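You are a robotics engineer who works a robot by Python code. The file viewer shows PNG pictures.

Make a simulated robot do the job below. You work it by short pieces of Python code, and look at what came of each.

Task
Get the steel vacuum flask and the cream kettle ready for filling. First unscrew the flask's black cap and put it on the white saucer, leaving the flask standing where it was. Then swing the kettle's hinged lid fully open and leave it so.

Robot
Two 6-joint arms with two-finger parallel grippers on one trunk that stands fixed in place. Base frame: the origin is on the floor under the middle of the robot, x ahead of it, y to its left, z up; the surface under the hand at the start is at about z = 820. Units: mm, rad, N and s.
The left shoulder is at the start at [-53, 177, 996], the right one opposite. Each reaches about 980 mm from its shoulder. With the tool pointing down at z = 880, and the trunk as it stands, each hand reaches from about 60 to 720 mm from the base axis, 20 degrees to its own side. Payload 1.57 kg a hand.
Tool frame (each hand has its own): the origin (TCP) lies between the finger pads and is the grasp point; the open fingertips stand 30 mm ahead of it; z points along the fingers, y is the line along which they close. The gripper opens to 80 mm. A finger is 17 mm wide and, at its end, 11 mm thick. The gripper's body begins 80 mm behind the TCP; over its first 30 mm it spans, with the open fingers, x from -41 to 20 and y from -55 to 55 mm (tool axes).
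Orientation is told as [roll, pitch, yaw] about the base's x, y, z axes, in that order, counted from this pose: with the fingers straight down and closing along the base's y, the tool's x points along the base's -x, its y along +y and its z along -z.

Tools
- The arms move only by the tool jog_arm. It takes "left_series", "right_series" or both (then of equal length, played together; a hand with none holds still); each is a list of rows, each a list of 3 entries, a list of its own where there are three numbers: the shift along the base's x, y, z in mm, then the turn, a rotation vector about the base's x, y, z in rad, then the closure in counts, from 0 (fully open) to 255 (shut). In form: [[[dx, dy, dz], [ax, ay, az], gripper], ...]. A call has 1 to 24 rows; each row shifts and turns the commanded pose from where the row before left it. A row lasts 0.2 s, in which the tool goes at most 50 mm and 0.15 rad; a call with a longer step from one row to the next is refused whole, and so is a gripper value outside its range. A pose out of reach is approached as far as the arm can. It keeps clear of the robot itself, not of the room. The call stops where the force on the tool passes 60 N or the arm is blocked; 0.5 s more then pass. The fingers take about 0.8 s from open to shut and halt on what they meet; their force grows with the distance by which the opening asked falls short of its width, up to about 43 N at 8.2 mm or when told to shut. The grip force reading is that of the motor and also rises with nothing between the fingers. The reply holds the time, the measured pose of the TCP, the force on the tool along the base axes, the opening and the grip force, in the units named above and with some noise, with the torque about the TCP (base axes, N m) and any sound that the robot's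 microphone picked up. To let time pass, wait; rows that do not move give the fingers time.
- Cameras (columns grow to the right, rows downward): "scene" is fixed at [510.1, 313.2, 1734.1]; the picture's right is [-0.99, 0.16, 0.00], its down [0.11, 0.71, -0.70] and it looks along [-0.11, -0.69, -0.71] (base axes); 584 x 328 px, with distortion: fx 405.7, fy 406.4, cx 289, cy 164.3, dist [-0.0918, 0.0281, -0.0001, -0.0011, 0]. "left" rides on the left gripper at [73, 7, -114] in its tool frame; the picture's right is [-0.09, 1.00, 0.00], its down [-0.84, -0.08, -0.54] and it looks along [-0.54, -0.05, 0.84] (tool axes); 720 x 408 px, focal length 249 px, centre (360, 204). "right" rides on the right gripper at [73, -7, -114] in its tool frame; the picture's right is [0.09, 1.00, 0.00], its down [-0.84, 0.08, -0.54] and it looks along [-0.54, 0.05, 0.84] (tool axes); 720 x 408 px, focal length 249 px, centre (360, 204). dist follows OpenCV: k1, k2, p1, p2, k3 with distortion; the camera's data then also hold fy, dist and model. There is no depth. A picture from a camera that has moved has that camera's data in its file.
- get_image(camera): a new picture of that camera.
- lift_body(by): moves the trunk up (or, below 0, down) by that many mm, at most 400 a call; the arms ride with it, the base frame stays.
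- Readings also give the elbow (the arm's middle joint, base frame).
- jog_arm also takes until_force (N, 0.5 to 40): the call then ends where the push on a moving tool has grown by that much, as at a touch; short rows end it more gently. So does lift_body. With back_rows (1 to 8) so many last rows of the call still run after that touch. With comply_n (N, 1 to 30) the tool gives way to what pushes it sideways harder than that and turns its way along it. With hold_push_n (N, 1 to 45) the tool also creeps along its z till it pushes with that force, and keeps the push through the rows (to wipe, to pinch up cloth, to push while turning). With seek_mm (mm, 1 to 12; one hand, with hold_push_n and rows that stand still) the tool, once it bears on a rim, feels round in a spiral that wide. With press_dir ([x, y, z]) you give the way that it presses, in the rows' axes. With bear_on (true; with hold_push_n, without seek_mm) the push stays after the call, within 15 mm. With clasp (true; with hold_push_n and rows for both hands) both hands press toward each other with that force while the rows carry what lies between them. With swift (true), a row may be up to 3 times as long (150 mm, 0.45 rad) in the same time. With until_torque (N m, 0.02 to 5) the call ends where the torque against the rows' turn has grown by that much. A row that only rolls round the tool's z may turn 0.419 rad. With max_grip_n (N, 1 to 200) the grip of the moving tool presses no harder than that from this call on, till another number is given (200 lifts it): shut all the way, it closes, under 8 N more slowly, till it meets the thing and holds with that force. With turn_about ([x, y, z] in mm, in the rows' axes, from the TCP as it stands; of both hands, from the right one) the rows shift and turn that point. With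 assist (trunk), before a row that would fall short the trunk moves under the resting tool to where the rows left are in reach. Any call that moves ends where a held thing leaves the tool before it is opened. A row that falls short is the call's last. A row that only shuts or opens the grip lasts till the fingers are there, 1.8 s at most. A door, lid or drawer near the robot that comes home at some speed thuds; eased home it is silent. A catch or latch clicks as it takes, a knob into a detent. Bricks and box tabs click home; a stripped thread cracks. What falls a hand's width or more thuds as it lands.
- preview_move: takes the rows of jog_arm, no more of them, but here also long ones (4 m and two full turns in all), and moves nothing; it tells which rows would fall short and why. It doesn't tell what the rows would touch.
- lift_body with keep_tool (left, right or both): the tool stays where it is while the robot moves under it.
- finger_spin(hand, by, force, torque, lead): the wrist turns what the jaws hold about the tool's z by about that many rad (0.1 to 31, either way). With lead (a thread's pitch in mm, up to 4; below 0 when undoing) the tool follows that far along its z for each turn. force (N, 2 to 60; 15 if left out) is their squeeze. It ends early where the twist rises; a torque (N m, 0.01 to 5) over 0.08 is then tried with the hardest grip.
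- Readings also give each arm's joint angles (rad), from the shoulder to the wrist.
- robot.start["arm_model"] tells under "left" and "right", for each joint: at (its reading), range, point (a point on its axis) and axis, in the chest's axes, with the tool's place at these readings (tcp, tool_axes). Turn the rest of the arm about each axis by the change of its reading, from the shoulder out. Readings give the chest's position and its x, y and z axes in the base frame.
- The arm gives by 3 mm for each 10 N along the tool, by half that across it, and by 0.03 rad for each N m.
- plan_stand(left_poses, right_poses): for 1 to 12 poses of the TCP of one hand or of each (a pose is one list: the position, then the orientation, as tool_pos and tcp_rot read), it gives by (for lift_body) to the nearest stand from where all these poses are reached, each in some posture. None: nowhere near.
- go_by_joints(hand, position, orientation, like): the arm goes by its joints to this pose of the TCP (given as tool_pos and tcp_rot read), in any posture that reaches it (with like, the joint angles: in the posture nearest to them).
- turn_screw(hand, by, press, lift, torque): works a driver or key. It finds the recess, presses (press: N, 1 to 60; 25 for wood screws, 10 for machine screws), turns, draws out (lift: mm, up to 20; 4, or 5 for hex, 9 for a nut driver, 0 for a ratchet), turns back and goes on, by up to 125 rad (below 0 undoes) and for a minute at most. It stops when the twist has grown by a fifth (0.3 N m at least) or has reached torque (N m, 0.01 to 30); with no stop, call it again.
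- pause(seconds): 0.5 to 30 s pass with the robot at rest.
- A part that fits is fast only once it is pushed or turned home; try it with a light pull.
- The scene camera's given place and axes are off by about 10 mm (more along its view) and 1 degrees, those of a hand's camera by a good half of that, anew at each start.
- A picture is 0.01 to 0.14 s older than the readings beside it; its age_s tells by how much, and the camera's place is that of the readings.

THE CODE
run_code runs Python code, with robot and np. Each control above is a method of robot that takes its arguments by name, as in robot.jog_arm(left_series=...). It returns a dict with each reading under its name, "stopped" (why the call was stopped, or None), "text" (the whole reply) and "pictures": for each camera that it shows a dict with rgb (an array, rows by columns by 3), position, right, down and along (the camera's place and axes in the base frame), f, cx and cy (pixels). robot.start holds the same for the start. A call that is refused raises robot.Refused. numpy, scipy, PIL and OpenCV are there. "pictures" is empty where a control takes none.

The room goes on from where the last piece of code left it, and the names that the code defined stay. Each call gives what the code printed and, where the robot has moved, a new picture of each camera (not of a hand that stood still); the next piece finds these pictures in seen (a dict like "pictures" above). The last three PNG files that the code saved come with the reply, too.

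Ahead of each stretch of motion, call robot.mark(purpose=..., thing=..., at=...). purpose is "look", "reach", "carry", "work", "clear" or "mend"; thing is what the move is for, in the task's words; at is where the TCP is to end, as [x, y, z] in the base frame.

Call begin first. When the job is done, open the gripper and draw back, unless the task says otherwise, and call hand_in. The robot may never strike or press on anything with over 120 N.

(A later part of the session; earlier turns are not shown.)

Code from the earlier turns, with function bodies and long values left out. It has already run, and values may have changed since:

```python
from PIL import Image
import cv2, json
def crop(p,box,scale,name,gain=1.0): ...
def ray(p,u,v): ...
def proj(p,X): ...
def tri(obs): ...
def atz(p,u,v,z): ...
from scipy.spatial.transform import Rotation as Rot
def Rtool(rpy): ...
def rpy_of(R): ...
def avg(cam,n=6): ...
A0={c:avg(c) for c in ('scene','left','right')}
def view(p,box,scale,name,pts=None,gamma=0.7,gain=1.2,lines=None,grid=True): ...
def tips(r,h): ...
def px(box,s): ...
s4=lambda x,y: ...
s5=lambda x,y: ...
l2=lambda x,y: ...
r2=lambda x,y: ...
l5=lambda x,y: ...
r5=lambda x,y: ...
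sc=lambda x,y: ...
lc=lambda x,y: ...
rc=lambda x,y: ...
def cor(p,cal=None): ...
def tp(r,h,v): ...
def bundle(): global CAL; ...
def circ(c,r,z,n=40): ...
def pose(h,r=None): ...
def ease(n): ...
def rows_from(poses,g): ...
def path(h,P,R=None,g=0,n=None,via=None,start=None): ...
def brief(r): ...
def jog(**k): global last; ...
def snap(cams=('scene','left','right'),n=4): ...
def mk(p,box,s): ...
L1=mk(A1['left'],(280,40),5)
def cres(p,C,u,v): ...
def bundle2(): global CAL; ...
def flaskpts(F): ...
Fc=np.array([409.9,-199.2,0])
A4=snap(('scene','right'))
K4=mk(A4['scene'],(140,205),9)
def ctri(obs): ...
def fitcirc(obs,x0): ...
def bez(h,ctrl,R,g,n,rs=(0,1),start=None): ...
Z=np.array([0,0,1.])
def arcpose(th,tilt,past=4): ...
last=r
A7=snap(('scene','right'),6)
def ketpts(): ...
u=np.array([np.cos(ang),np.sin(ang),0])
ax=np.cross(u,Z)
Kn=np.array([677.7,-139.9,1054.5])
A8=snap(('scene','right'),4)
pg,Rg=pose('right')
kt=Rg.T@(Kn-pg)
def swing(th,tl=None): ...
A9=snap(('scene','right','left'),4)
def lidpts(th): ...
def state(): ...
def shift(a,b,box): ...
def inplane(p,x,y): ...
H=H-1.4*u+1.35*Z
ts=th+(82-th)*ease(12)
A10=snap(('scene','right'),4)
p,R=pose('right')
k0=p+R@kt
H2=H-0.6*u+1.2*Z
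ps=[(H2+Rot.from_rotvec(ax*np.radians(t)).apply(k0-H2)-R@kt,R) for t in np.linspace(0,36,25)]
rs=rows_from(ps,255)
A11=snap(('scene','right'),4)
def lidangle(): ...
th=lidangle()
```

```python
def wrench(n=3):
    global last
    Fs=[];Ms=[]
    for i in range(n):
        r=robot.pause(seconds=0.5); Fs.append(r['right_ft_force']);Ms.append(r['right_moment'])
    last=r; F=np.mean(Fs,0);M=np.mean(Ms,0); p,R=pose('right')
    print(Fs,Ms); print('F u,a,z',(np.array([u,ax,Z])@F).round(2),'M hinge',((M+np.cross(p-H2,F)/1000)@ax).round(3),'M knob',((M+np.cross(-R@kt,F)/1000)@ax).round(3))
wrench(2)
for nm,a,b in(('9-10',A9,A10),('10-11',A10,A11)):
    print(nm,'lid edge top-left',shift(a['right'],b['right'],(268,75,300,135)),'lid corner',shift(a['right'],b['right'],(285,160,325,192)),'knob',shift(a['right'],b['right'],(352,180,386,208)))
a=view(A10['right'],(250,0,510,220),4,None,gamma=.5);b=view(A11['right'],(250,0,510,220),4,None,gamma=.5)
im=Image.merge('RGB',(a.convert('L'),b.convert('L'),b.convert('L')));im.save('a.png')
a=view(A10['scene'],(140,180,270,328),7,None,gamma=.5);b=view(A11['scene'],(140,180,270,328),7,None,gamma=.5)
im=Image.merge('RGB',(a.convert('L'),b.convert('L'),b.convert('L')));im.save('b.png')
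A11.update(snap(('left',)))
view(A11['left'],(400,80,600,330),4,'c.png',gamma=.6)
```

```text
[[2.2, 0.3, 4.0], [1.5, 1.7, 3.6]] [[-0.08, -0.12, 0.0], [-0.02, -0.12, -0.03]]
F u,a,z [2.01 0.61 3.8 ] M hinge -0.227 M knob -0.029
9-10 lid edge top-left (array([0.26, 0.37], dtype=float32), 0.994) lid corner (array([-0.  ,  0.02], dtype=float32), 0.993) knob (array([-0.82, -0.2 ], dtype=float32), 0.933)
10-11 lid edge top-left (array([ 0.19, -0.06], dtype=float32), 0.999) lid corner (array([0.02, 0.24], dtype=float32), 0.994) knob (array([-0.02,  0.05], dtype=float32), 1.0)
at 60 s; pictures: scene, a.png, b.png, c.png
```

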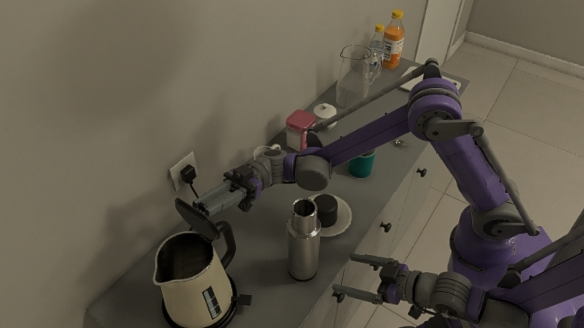

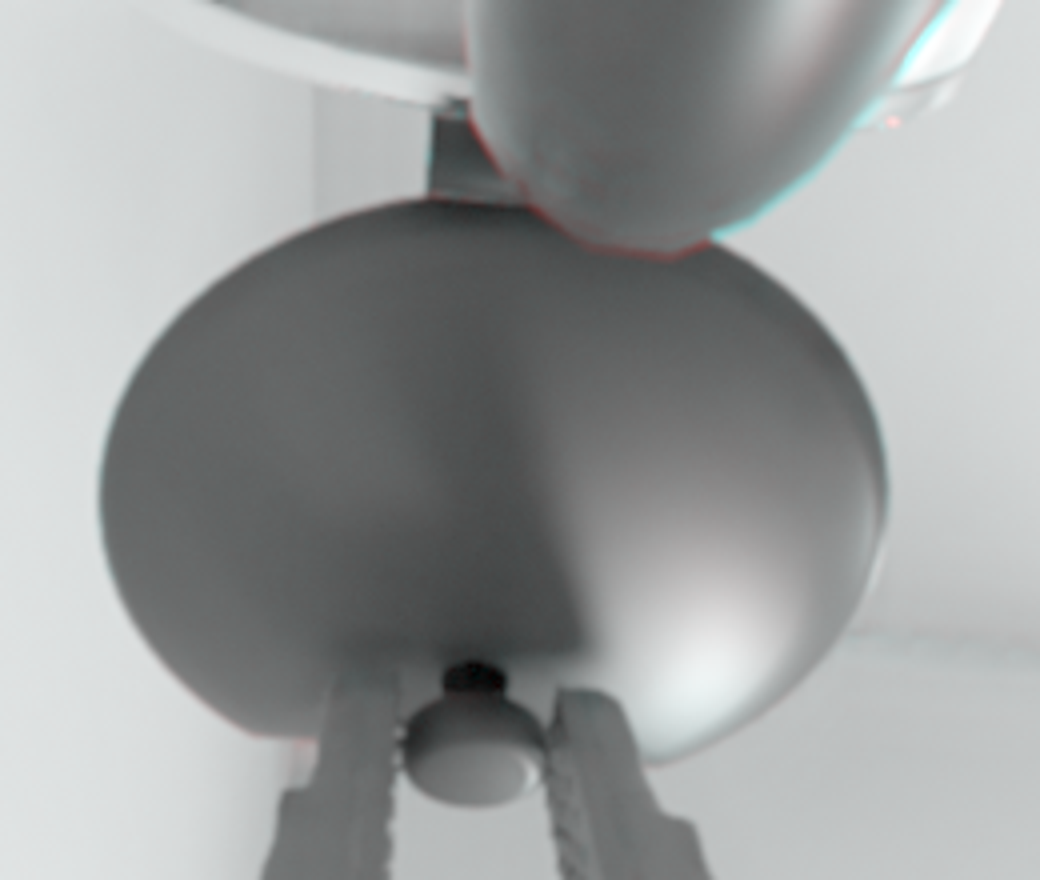

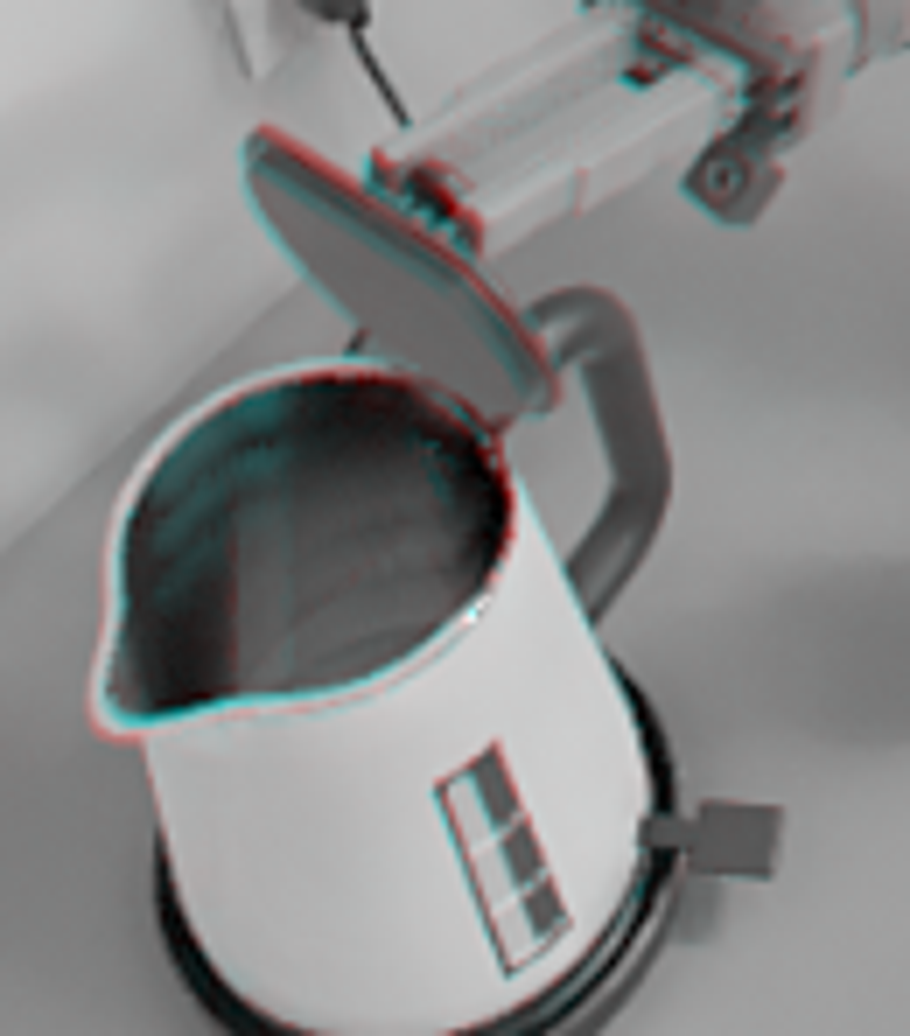

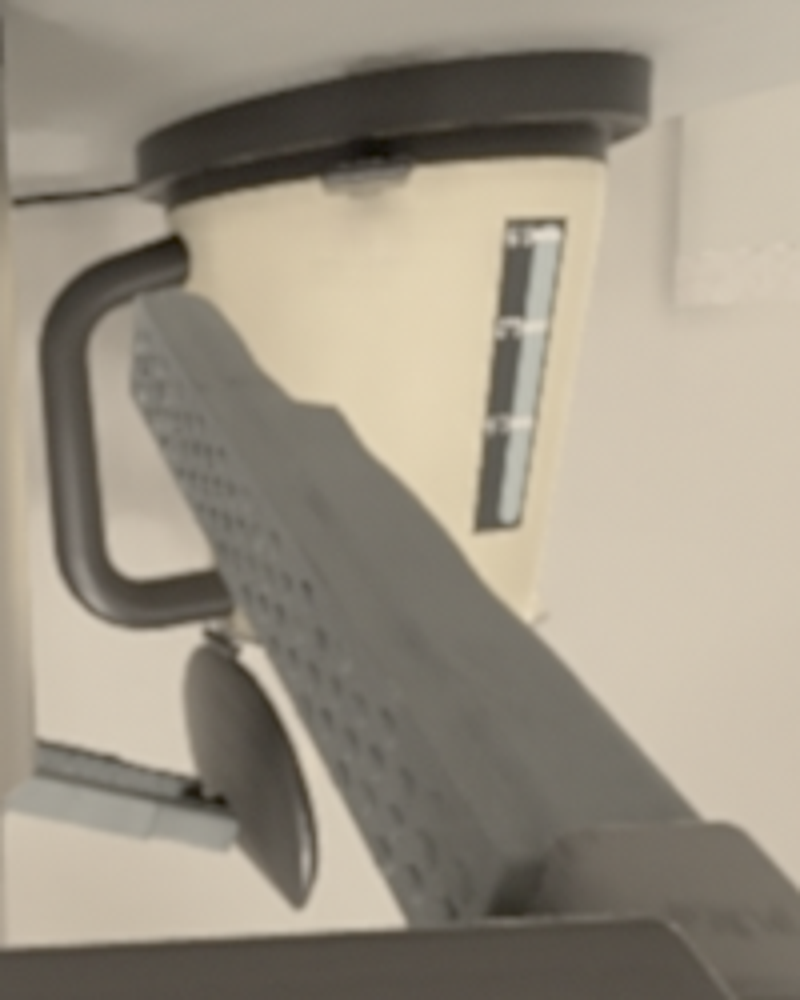

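```python
p,R=pose('right'); k1=p+R@kt
ps=[]
for t in np.linspace(0,4,6):
    Rn=Rot.from_rotvec(ax*np.radians(t)).as_matrix()@R; ps.append((k1-Rn@kt,Rn))
robot.mark(purpose='work',thing="press the kettle's hinged lid home against its stop",at=ps[-1][0].tolist())
r=jog(right_series=rows_from(ps,255)+[[[0,0,0],[0,0,0],255]]*4,until_force=6)
state()
F=np.array(r['right_ft_force']);M=np.array(r['right_moment']);p,R=pose('right')
print('M hinge',((M+np.cross(p-H2,F)/1000)@ax).round(3),'M knob',((M+np.cross(-R@kt,F)/1000)@ax).round(3))
A12=snap(('scene','right','left'),4); S12=last
print('gauge',shift(A0['scene'],A12['scene'],(196,282,228,322)),'spout',shift(A10['scene'],A12['scene'],(148,262,190,295)),'spout 9-10',shift(A9['scene'],A10['scene'],(148,262,190,295)))
def two(a,b,box,s,name):
    a=view(a,box,s,None,gamma=.5);b=view(b,box,s,None,gamma=.5)
    Image.merge('RGB',(a.convert('L'),b.convert('L'),b.convert('L'))).save(name)
two(A11['right'],A12['right'],(250,0,510,220),4,'a.png');two(A11['scene'],A12['scene'],(140,180,270,328),7,'b.png')
```

```text
stopped: None clock 61.7
left [307.5, -112.2, 915.3] [-0.014, -1.133, -0.684] [0.0, -0.1, 0.2] [-0.03, 0.0, 0.03] 79.9 0.1 [-0.667, 0.152, 0.0, 2.793, -0.012, 0.328, -0.077]
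right [600.1, -217.3, 1101.3] [-3.142, -1.184, -2.346] [1.1, 0.8, 3.7] [0.06, 0.0, 0.01] 23.2 13.0 [0.356, 0.571, 0.0, 2.232, 2.084, 1.243, -1.862]
["right joints allow a turn about the tool's z of: [4.712, -1.047]", 'trunk travel left (down, up): [-278.0, 50.0]', 'chest position: [-83.0, 0.0, 999.9]']
tool turn 85.9 off-axis [0.    1.5   0.003] knob (u,a,z) [-12.   -0.2  76.1] radius 77.1 angle 83.0 r0 77.1 a0 0.0
pose-plan [ 3.8 -0.2  0.7] F(u,a,z) [1.3 0.2 3.7] M [0.04 0.04 0.01]
M hinge -0.176 M knob -0.033
gauge (array([ 0.65, -0.89], dtype=float32), 0.983) spout (array([ 0.49, -1.  ], dtype=float32), 0.994) spout 9-10 (array([-0.05,  0.04], dtype=float32), 0.996)
at 62 s; pictures: scene, right, a.png, b.png
```

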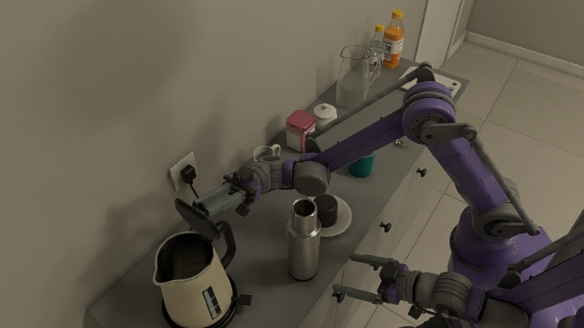

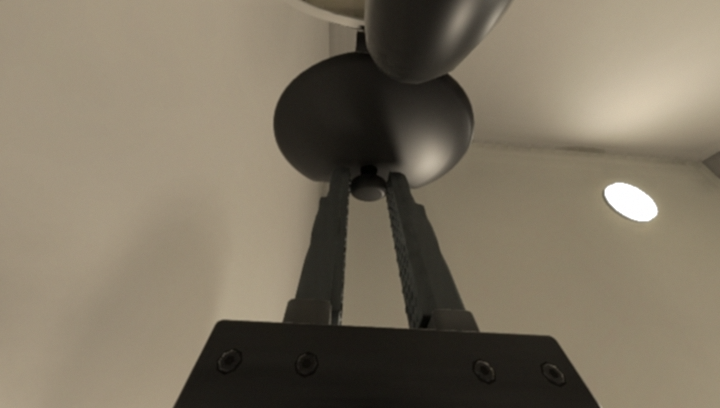

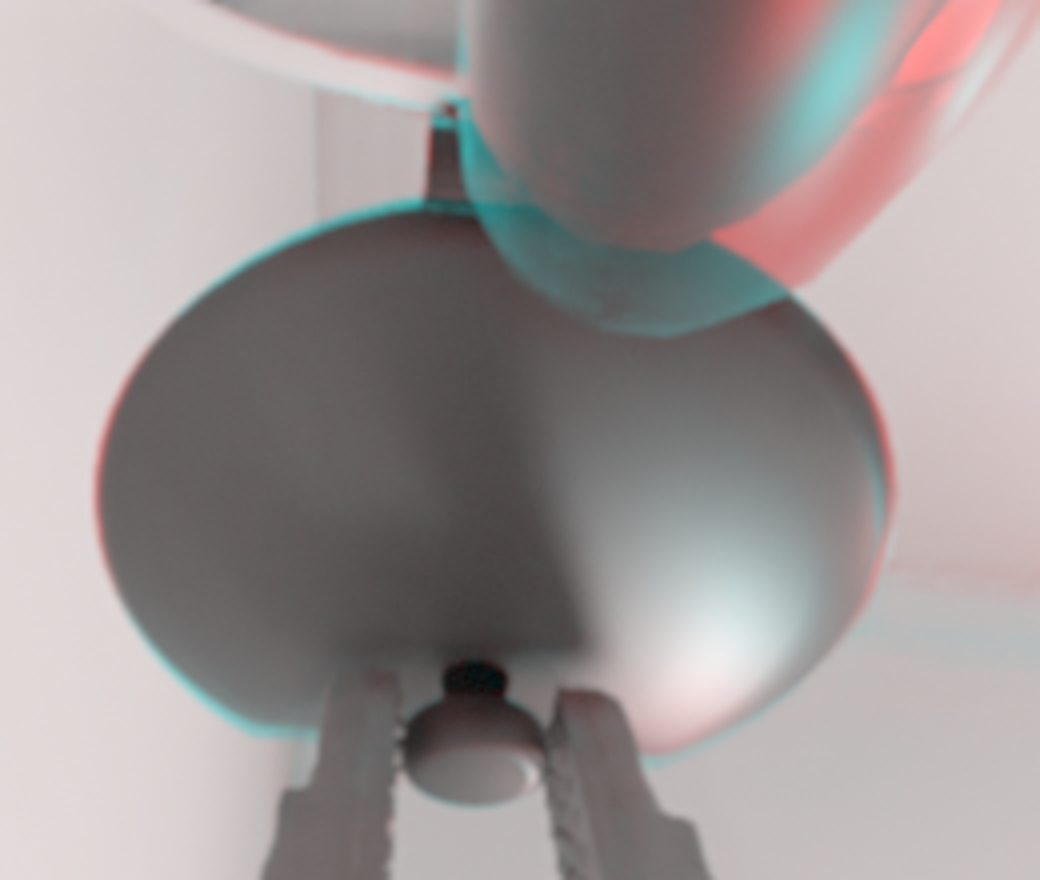

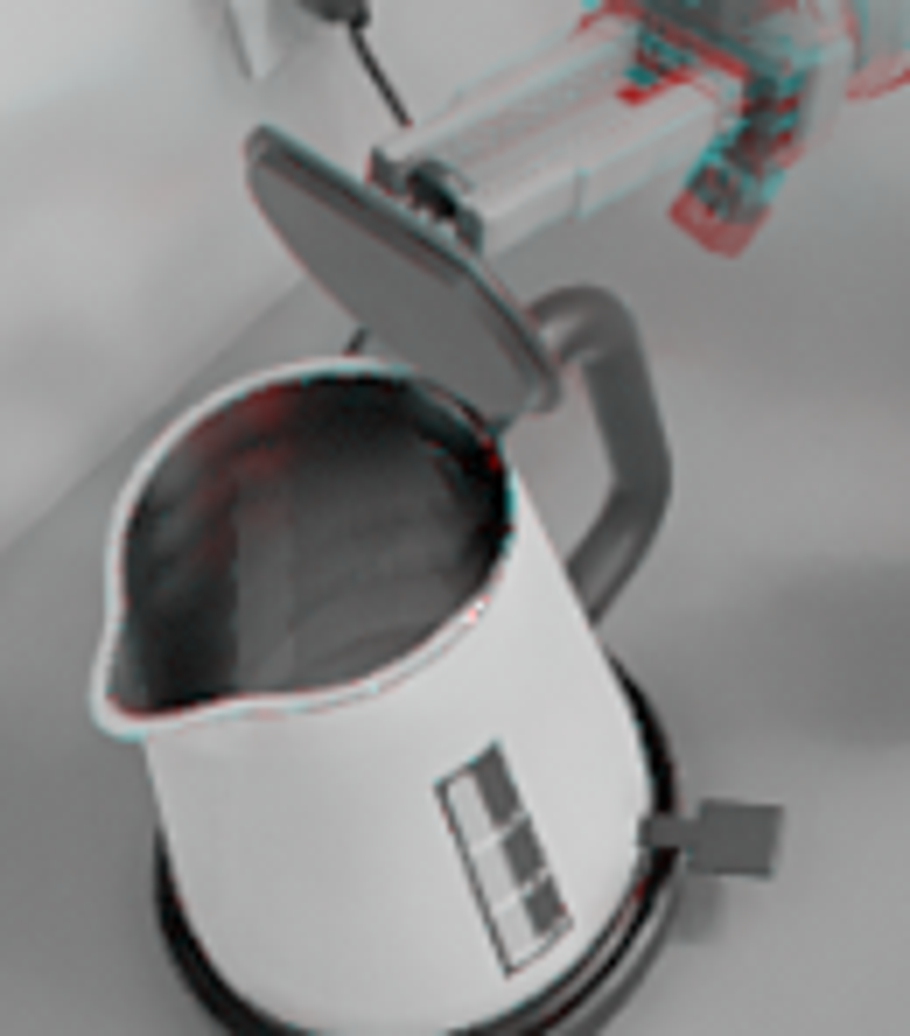

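```python
boxes={'spout':(148,274,164,292),'gauge':(196,282,228,322),'switch':(238,291,256,310),'handle':(226,230,242,256)}
for nm,A in(('4',A4),('8',A8),('9',A9),('10',A10),('11',A11),('12',A12)):
    print(nm,{k:shift(A7['scene'],A['scene'],b)[0].round(2).tolist() for k,b in boxes.items()})
E=H2-12*u-190*Z
pts={'spout':np.array([724.9,-90.9,1029.5]),'gauge':np.array([640,-85,925.]),'switch':np.array([560,-125,868.]),'handle':H2-62*u-90*Z}
for k,P in pts.items():
    Q=E+Rot.from_rotvec(ax*np.radians(1)).apply(P-E); c=cor(A0['scene'])
    print(k,'per deg',(proj(c,Q)-proj(c,P)).round(2),'per mm -u',(proj(c,P-u)-proj(c,P)).round(2))
for nm,A in(('11',A11),('12',A12)):
    print('left cam 9->',nm,shift(A9['left'],A['left'],(515,130,550,215)),shift(A9['left'],A['left'],(408,200,440,240)))
two(A9['left'],A12['left'],(400,80,600,330),4,'c.png')
```

```text
4 {'spout': [0.019999999552965164, 0.009999999776482582], 'gauge': [0.009999999776482582, 0.0], 'switch': [-0.03999999910593033, -0.05999999865889549], 'handle': [-0.019999999552965164, 0.019999999552965164]}
8 {'spout': [0.009999999776482582, -0.0], 'gauge': [-0.009999999776482582, 0.0], 'switch': [0.019999999552965164, 0.009999999776482582], 'handle': [0.019999999552965164, 0.019999999552965164]}
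9 {'spout': [0.5099999904632568, -0.41999998688697815], 'gauge': [0.2800000011920929, -0.3400000035762787], 'switch': [0.009999999776482582, -0.15000000596046448], 'handle': [0.05999999865889549, -0.5]}
10 {'spout': [0.38999998569488525, -0.44999998807907104], 'gauge': [0.3199999928474426, -0.4099999964237213], 'switch': [0.09000000357627869, -0.4099999964237213], 'handle': [0.009999999776482582, -0.23999999463558197]}
11 {'spout': [0.9599999785423279, -1.909999966621399], 'gauge': [0.6100000143051147, -1.0199999809265137], 'switch': [0.15000000596046448, -0.5699999928474426], 'handle': [0.27000001072883606, -0.5699999928474426]}
12 {'spout': [0.8899999856948853, -1.440000057220459], 'gauge': [0.6600000262260437, -0.8799999952316284], 'switch': [0.15000000596046448, -0.6100000143051147], 'handle': [0.2199999988079071, -0.38999998569488525]}
spout per deg [[ 0.9 -1.9]] per mm -u [[ 0.39 -0.38]]
gauge per deg [[ 0.32 -0.86]] per mm -u [[ 0.32 -0.36]]
switch per deg [[ 0.1  -0.18]] per mm -u [[ 0.28 -0.33]]
handle per deg [[ 0.53 -0.29]] per mm -u [[ 0.28 -0.29]]
left cam 9-> 11 (array([-0.66,  0.64], dtype=float32), 0.989) (array([-0.73,  0.02], dtype=float32), 0.983)
left cam 9-> 12 (array([-0.7 ,  0.56], dtype=float32), 0.989) (array([-0.73, -0.01], dtype=float32), 0.983)
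at 62 s; pictures: c.png
```

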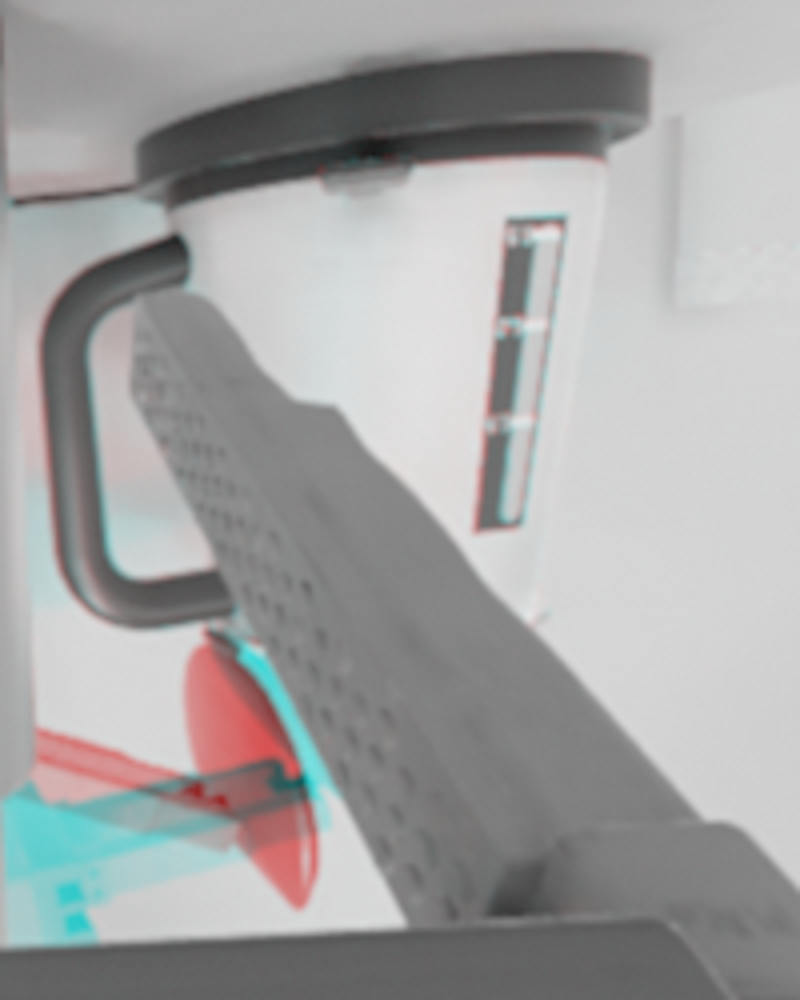

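```python
p,R=pose('right'); w=p-220*R[:,2]
drum=atz(cor(A11['scene']),311,179,1052); print('wrist',w.round(),'drum face',drum,'to flask axis',((Fc-drum)[:2]@[.35,.937]).round())
H3=H2-2.5*u-1.5*Z
ps=[]
for t in np.linspace(0,4.5,7):
    Q=Rot.from_rotvec(ax*np.radians(t)).as_matrix(); ps.append((H3+Q@(p-H3),Q@R))
robot.mark(purpose='work',thing="press the kettle's hinged lid home against its stop",at=ps[-1][0].tolist())
still=[[0,0,0],[0,0,0],255]
if (Fc-drum)[:2]@[.35,.937]>55:
    r=jog(right_series=[still]*3+rows_from(ps,255)+[still]*4,until_force=8,max_grip_n=40)
state()
F=np.array(r['right_ft_force']);M=np.array(r['right_moment']);p,R=pose('right')
print('M hinge',((M+np.cross(p-H3,F)/1000)@ax).round(3),'M knob',((M+np.cross(-R@kt,F)/1000)@ax).round(3))
A13=snap(('scene','right','left'),4); S13=last
print({k:shift(A7['scene'],A13['scene'],b)[0] for k,b in boxes.items()})
two(A12['right'],A13['right'],(250,0,510,220),4,'a.png');two(A12['scene'],A13['scene'],(140,180,270,328),7,'b.png')
```

```text
wrist [ 457. -363. 1018.] drum face [ 374.5 -291.5 1052. ] to flask axis 99.0
stopped: None clock 64.5
left [307.3, -112.1, 915.4] [-0.014, -1.133, -0.684] [0.2, 0.4, 1.0] [0.01, 0.0, 0.01] 79.9 0.0 [-0.667, 0.152, 0.0, 2.793, -0.01, 0.328, -0.077]
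right [595.5, -221.2, 1100.3] [3.141, -1.103, -2.348] [0.7, 0.7, 7.1] [0.11, 0.02, 0.04] 22.6 40.9 [0.351, 0.609, 0.0, 2.274, 2.166, 1.258, -1.892]
["right joints allow a turn about the tool's z of: [4.887, -1.047]", 'trunk travel left (down, up): [-278.0, 50.0]', 'chest position: [-83.2, 0.1, 999.8]']
tool turn 90.6 off-axis [-0.001  1.581  0.001] knob (u,a,z) [-18.7  -0.7  77. ] radius 79.2 angle 87.8 r0 77.1 a0 0.0
pose-plan [ 3.1 -0.7  3. ] F(u,a,z) [1.  0.  7.1] M [0.09 0.06 0.04]
M hinge -0.275 M knob -0.087
{'spout': array([ 1.83, -3.79], dtype=float32), 'gauge': array([ 1.09, -1.93], dtype=float32), 'switch': array([ 0.22, -0.8 ], dtype=float32), 'handle': array([ 0.77, -1.02], dtype=float32)}
at 65 s; pictures: scene, right, a.png, b.png
```

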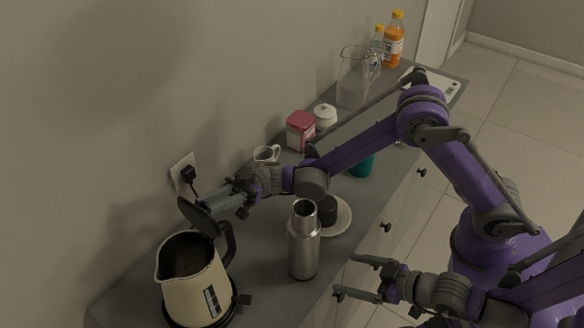

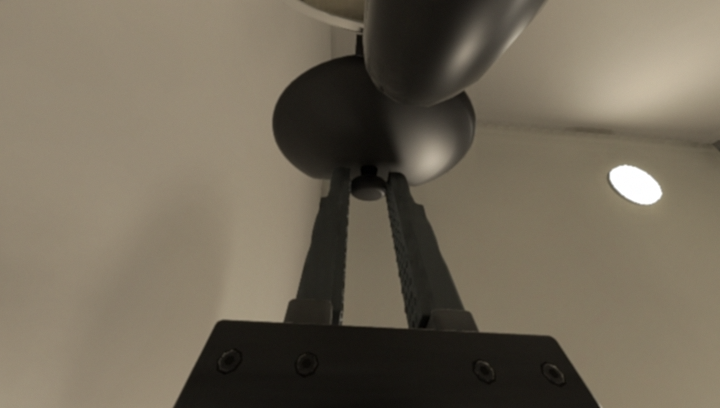

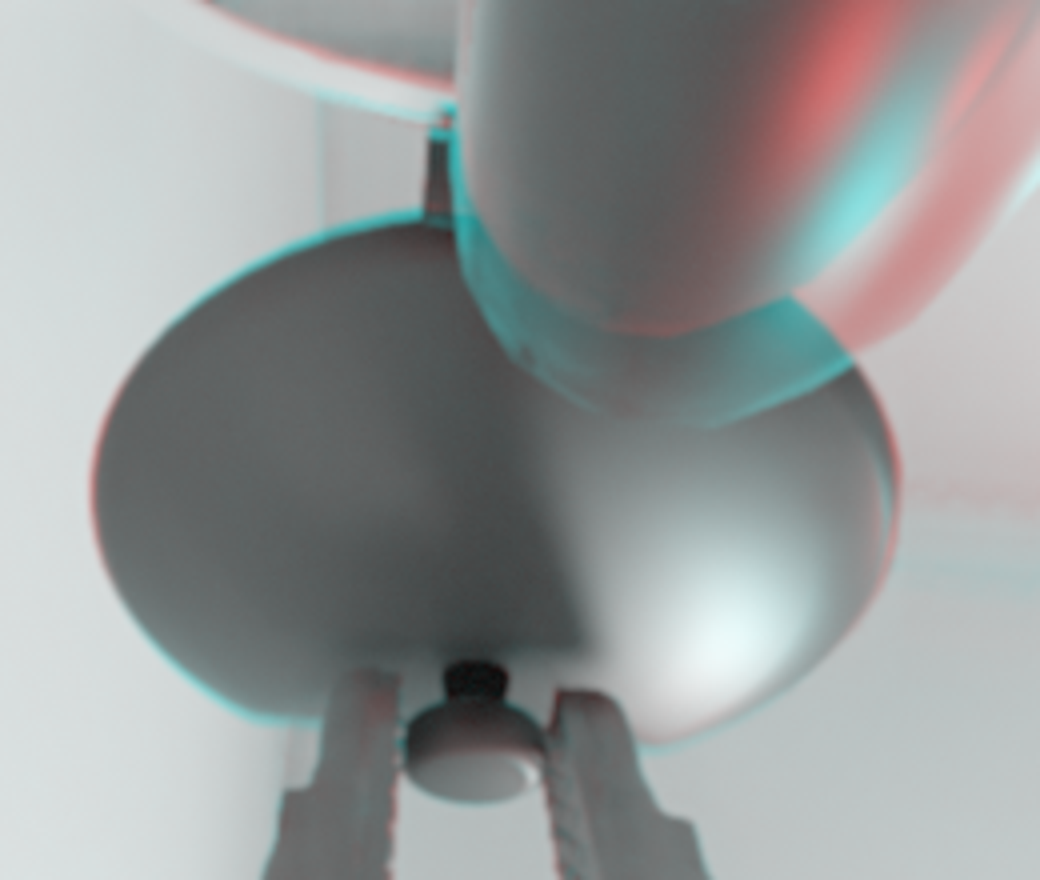

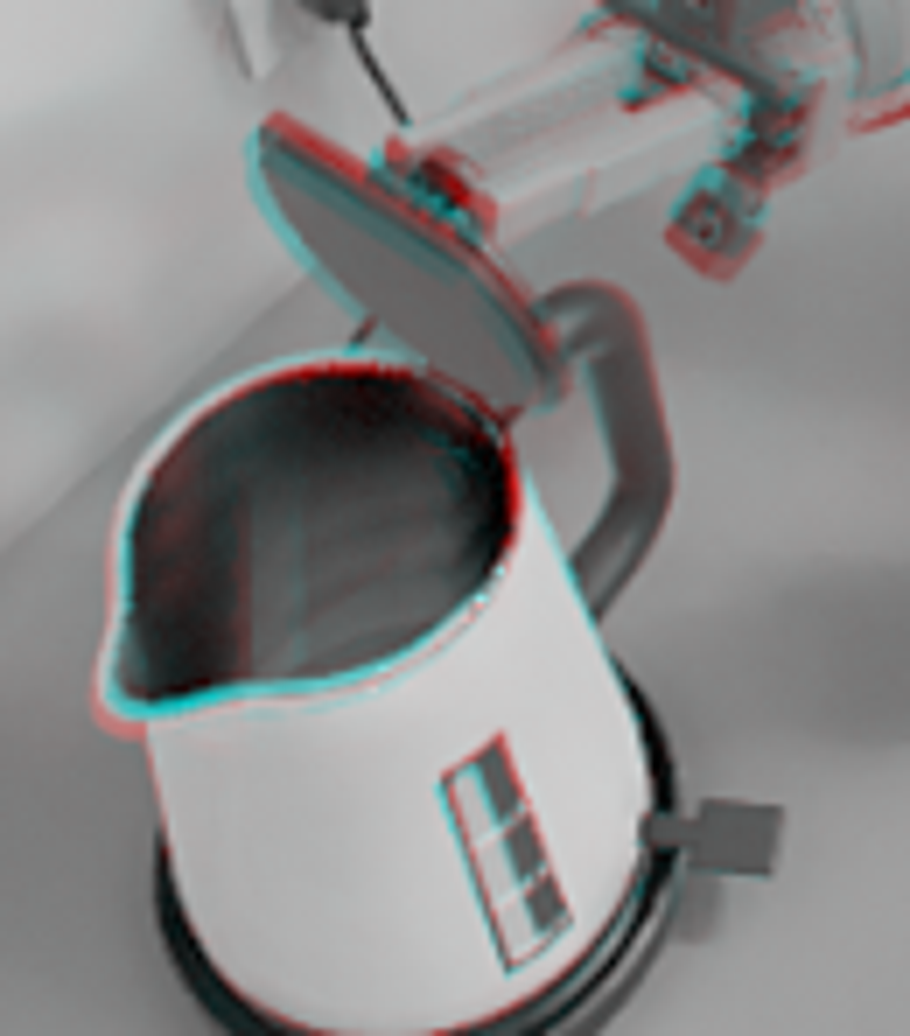

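```python
p,R=pose('right'); q=p+8.0*u+1.2*Z
robot.mark(purpose='clear',thing="kettle's hinged lid, fully open",at=q.tolist())
r=jog(right_series=path('right',q,None,255,n=6)+[still]*2)
B=snap(('scene',),4); print({k:shift(A7['scene'],B['scene'],b)[0] for k,b in boxes.items()})
r=jog(right_series=[[[0,0,0],[0,0,0],110]]*2)
A14=snap(('scene','right','left'),4)
print({k:shift(A7['scene'],A14['scene'],b)[0] for k,b in boxes.items()})
print('lid vs held',shift(B['scene'],A14['scene'],(168,194,188,222)),'vs 82',shift(A10['scene'],A14['scene'],(168,194,188,222)))
two(A10['scene'],A14['scene'],(140,180,270,328),7,'b.png')
```

```text
stopped: None clock 66.2
left [307.5, -112.2, 915.4] [-0.014, -1.133, -0.684] [1.1, 0.9, 0.0] [0.01, 0.0, -0.03] 79.9 0.1 [-0.667, 0.15, 0.0, 2.793, -0.01, 0.328, -0.077]
right [602.4, -214.8, 1100.7] [-3.14, -1.109, -2.351] [0.1, 2.0, 3.8] [0.02, 0.12, -0.01] 22.6 40.8 [0.337, 0.613, 0.0, 2.264, 2.164, 1.248, -1.901]
["right joints allow a turn about the tool's z of: [4.887, -1.047]", 'trunk travel left (down, up): [-278.0, 50.0]', 'chest position: [-83.0, 0.0, 999.8]']
{'spout': array([ 0.41, -0.58], dtype=float32), 'gauge': array([ 0.37, -0.47], dtype=float32), 'switch': array([ 0.1, -0.5], dtype=float32), 'handle': array([ 0.08, -0.33], dtype=float32)}
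stopped: None clock 67.4
left [307.7, -112.3, 915.3] [-0.014, -1.133, -0.684] [0.1, 0.1, -0.6] [0.0, 0.0, -0.01] 79.9 0.0 [-0.667, 0.15, 0.0, 2.793, -0.01, 0.328, -0.077]
right [602.6, -215.3, 1100.9] [-3.138, -1.11, -2.355] [0.2, -1.0, 0.6] [0.0, 0.01, -0.01] 45.5 0.1 [0.339, 0.611, 0.0, 2.262, 2.162, 1.248, -1.899]
["right joints allow a turn about the tool's z of: [4.887, -1.047]", 'trunk travel left (down, up): [-278.0, 50.0]', 'chest position: [-82.8, -0.2, 999.9]']
{'spout': array([ 0.27, -0.17], dtype=float32), 'gauge': array([ 0.31, -0.35], dtype=float32), 'switch': array([ 0.06, -0.43], dtype=float32), 'handle': array([-0.02, -0.2 ], dtype=float32)}
lid vs held (array([-0.3,  0.6], dtype=float32), 0.973) vs 82 (array([-0.24,  0.51], dtype=float32), 0.974)
at 67 s; pictures: scene, right, b.png
```

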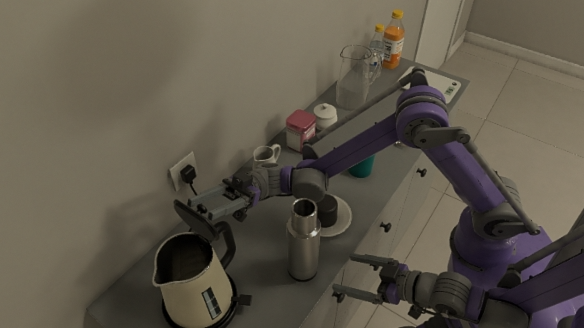

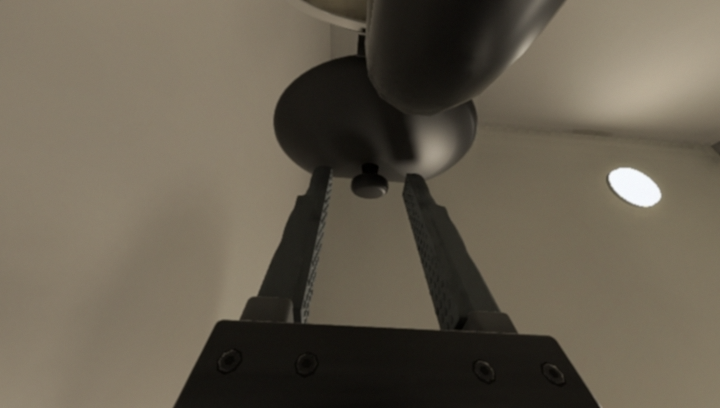

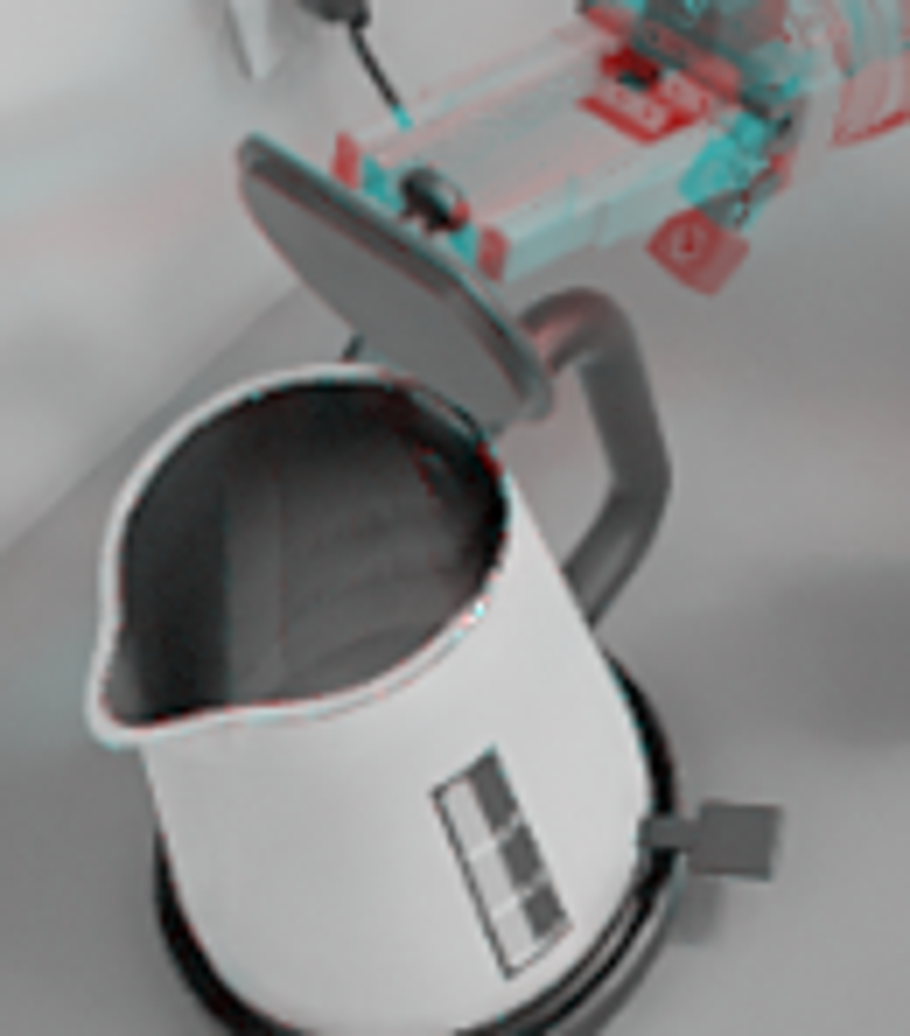

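```python
p,R=pose('right'); end=p-100*u+110*Z
Rend=Rot.from_rotvec(-ax*np.radians(40)).as_matrix()@R
rs,ps=bez('right',[p-55*u+5*Z,end],Rend,0,12,rs=(.1,1))
pv=robot.preview_move(right_series=rs)['text'];print(pv)
robot.mark(purpose='clear',thing="cream kettle and its open lid",at=end.tolist())
if 'every row' in pv: r=jog(right_series=rs)
r=robot.pause(seconds=3)
A15=snap(('scene','right','left'),4)
print({k:shift(A7['scene'],A15['scene'],b)[0] for k,b in boxes.items()})
print('lid drift',shift(A14['scene'],A15['scene'],(168,194,184,222)),'flask',shift(A0['scene'],A15['scene'],(284,250,322,286)))
view(cor(A15['scene']),(130,130,390,328),5,'a.png')
view(cor(A15['left']),(80,40,620,330),2,'b.png')
```

```text
every row is in reach
stopped: None clock 70.3
left [307.7, -112.4, 915.3] [-0.014, -1.133, -0.684] [-0.6, -0.3, -1.1] [-0.02, 0.0, -0.01] 79.9 0.0 [-0.667, 0.152, 0.0, 2.793, -0.01, 0.328, -0.077]
right [530.5, -286.5, 1210.3] [0.011, -1.333, 0.778] [-0.4, 0.9, -0.1] [-0.01, 0.0, 0.01] 79.7 0.2 [0.59, 0.161, 0.0, 1.618, 1.431, 1.361, -1.639]
["right joints allow a turn about the tool's z of: [4.538, -1.222]", 'trunk travel left (down, up): [-278.0, 50.0]', 'chest position: [-82.8, -0.2, 999.9]']
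{'spout': array([ 0.24, -0.18], dtype=float32), 'gauge': array([ 0.33, -0.34], dtype=float32), 'switch': array([ 0.08, -0.42], dtype=float32), 'handle': array([ 0.01, -0.33], dtype=float32)}
lid drift (array([-0.  ,  0.01], dtype=float32), 0.984) flask (array([ 0.58, -0.1 ], dtype=float32), 0.974)
at 73 s; pictures: scene, right, a.png, b.png
```

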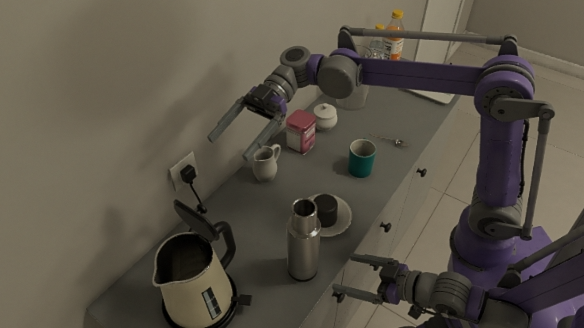

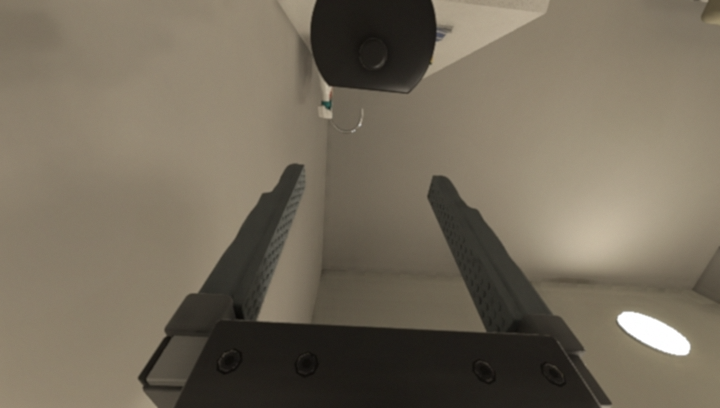

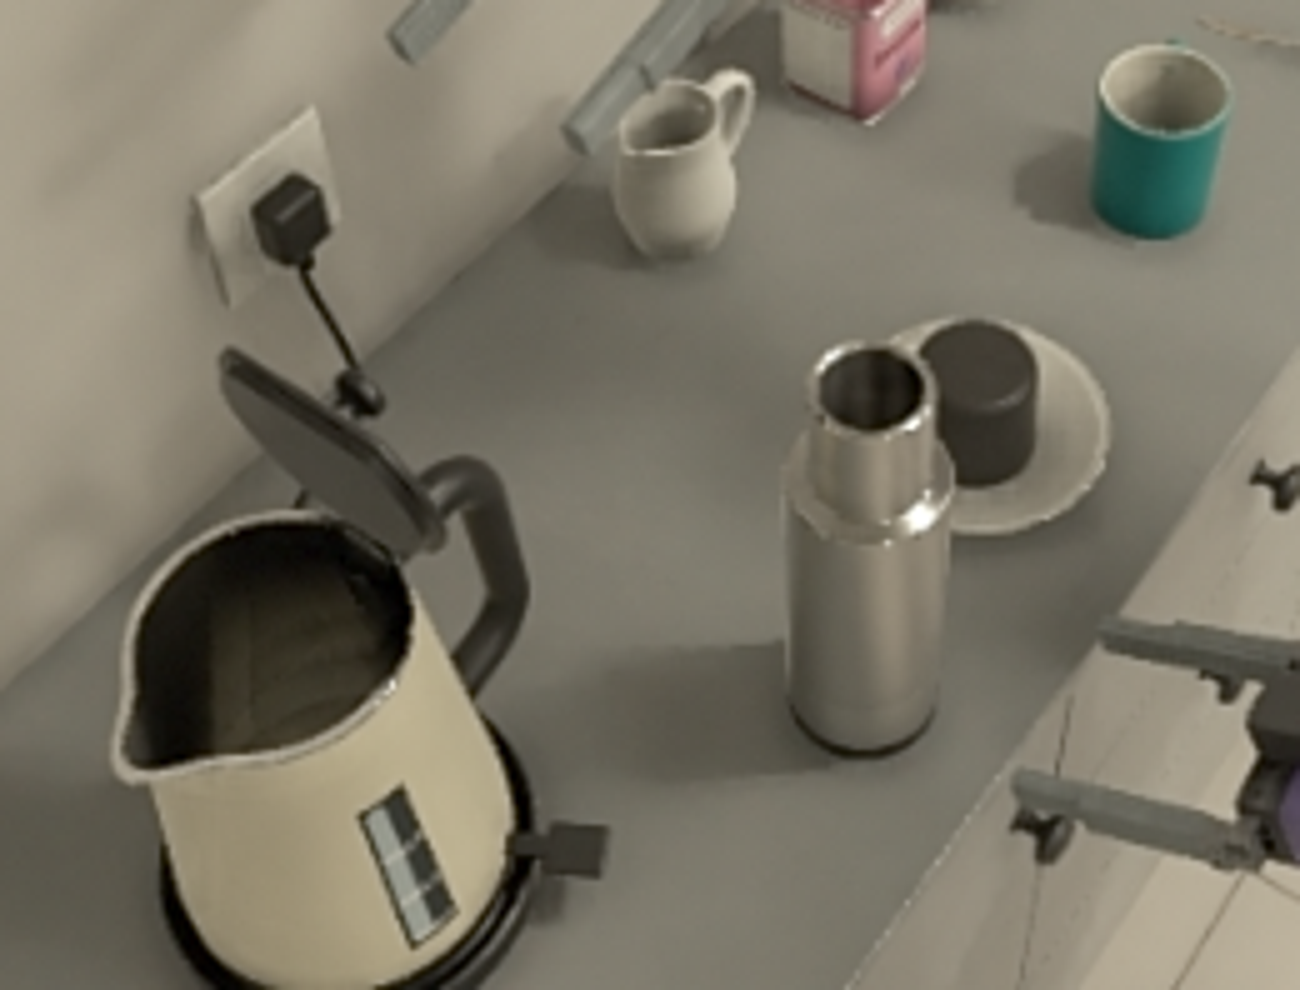

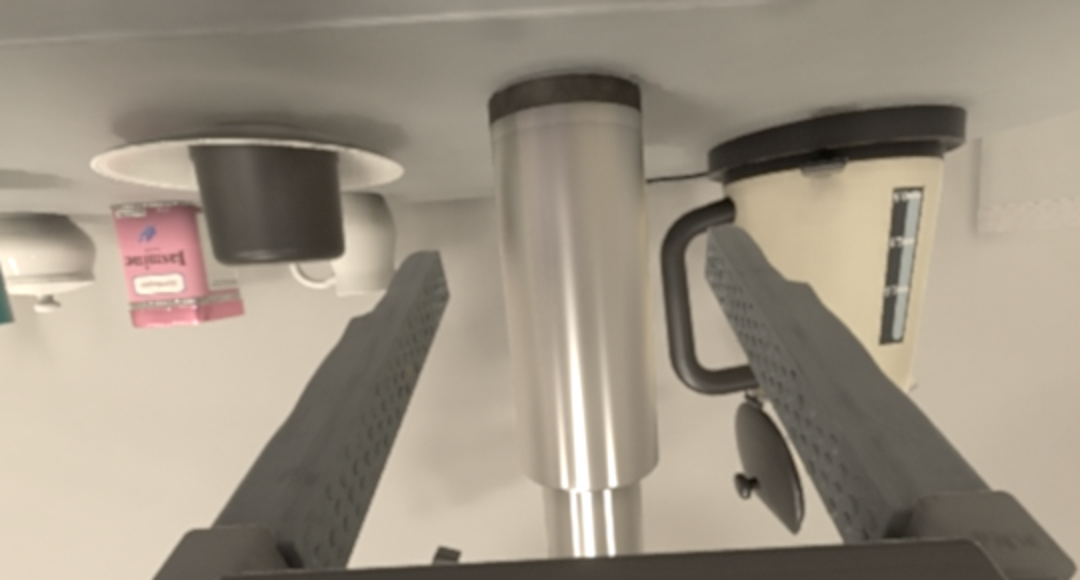

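Request:
hand_in()

```text
Handed in.
```

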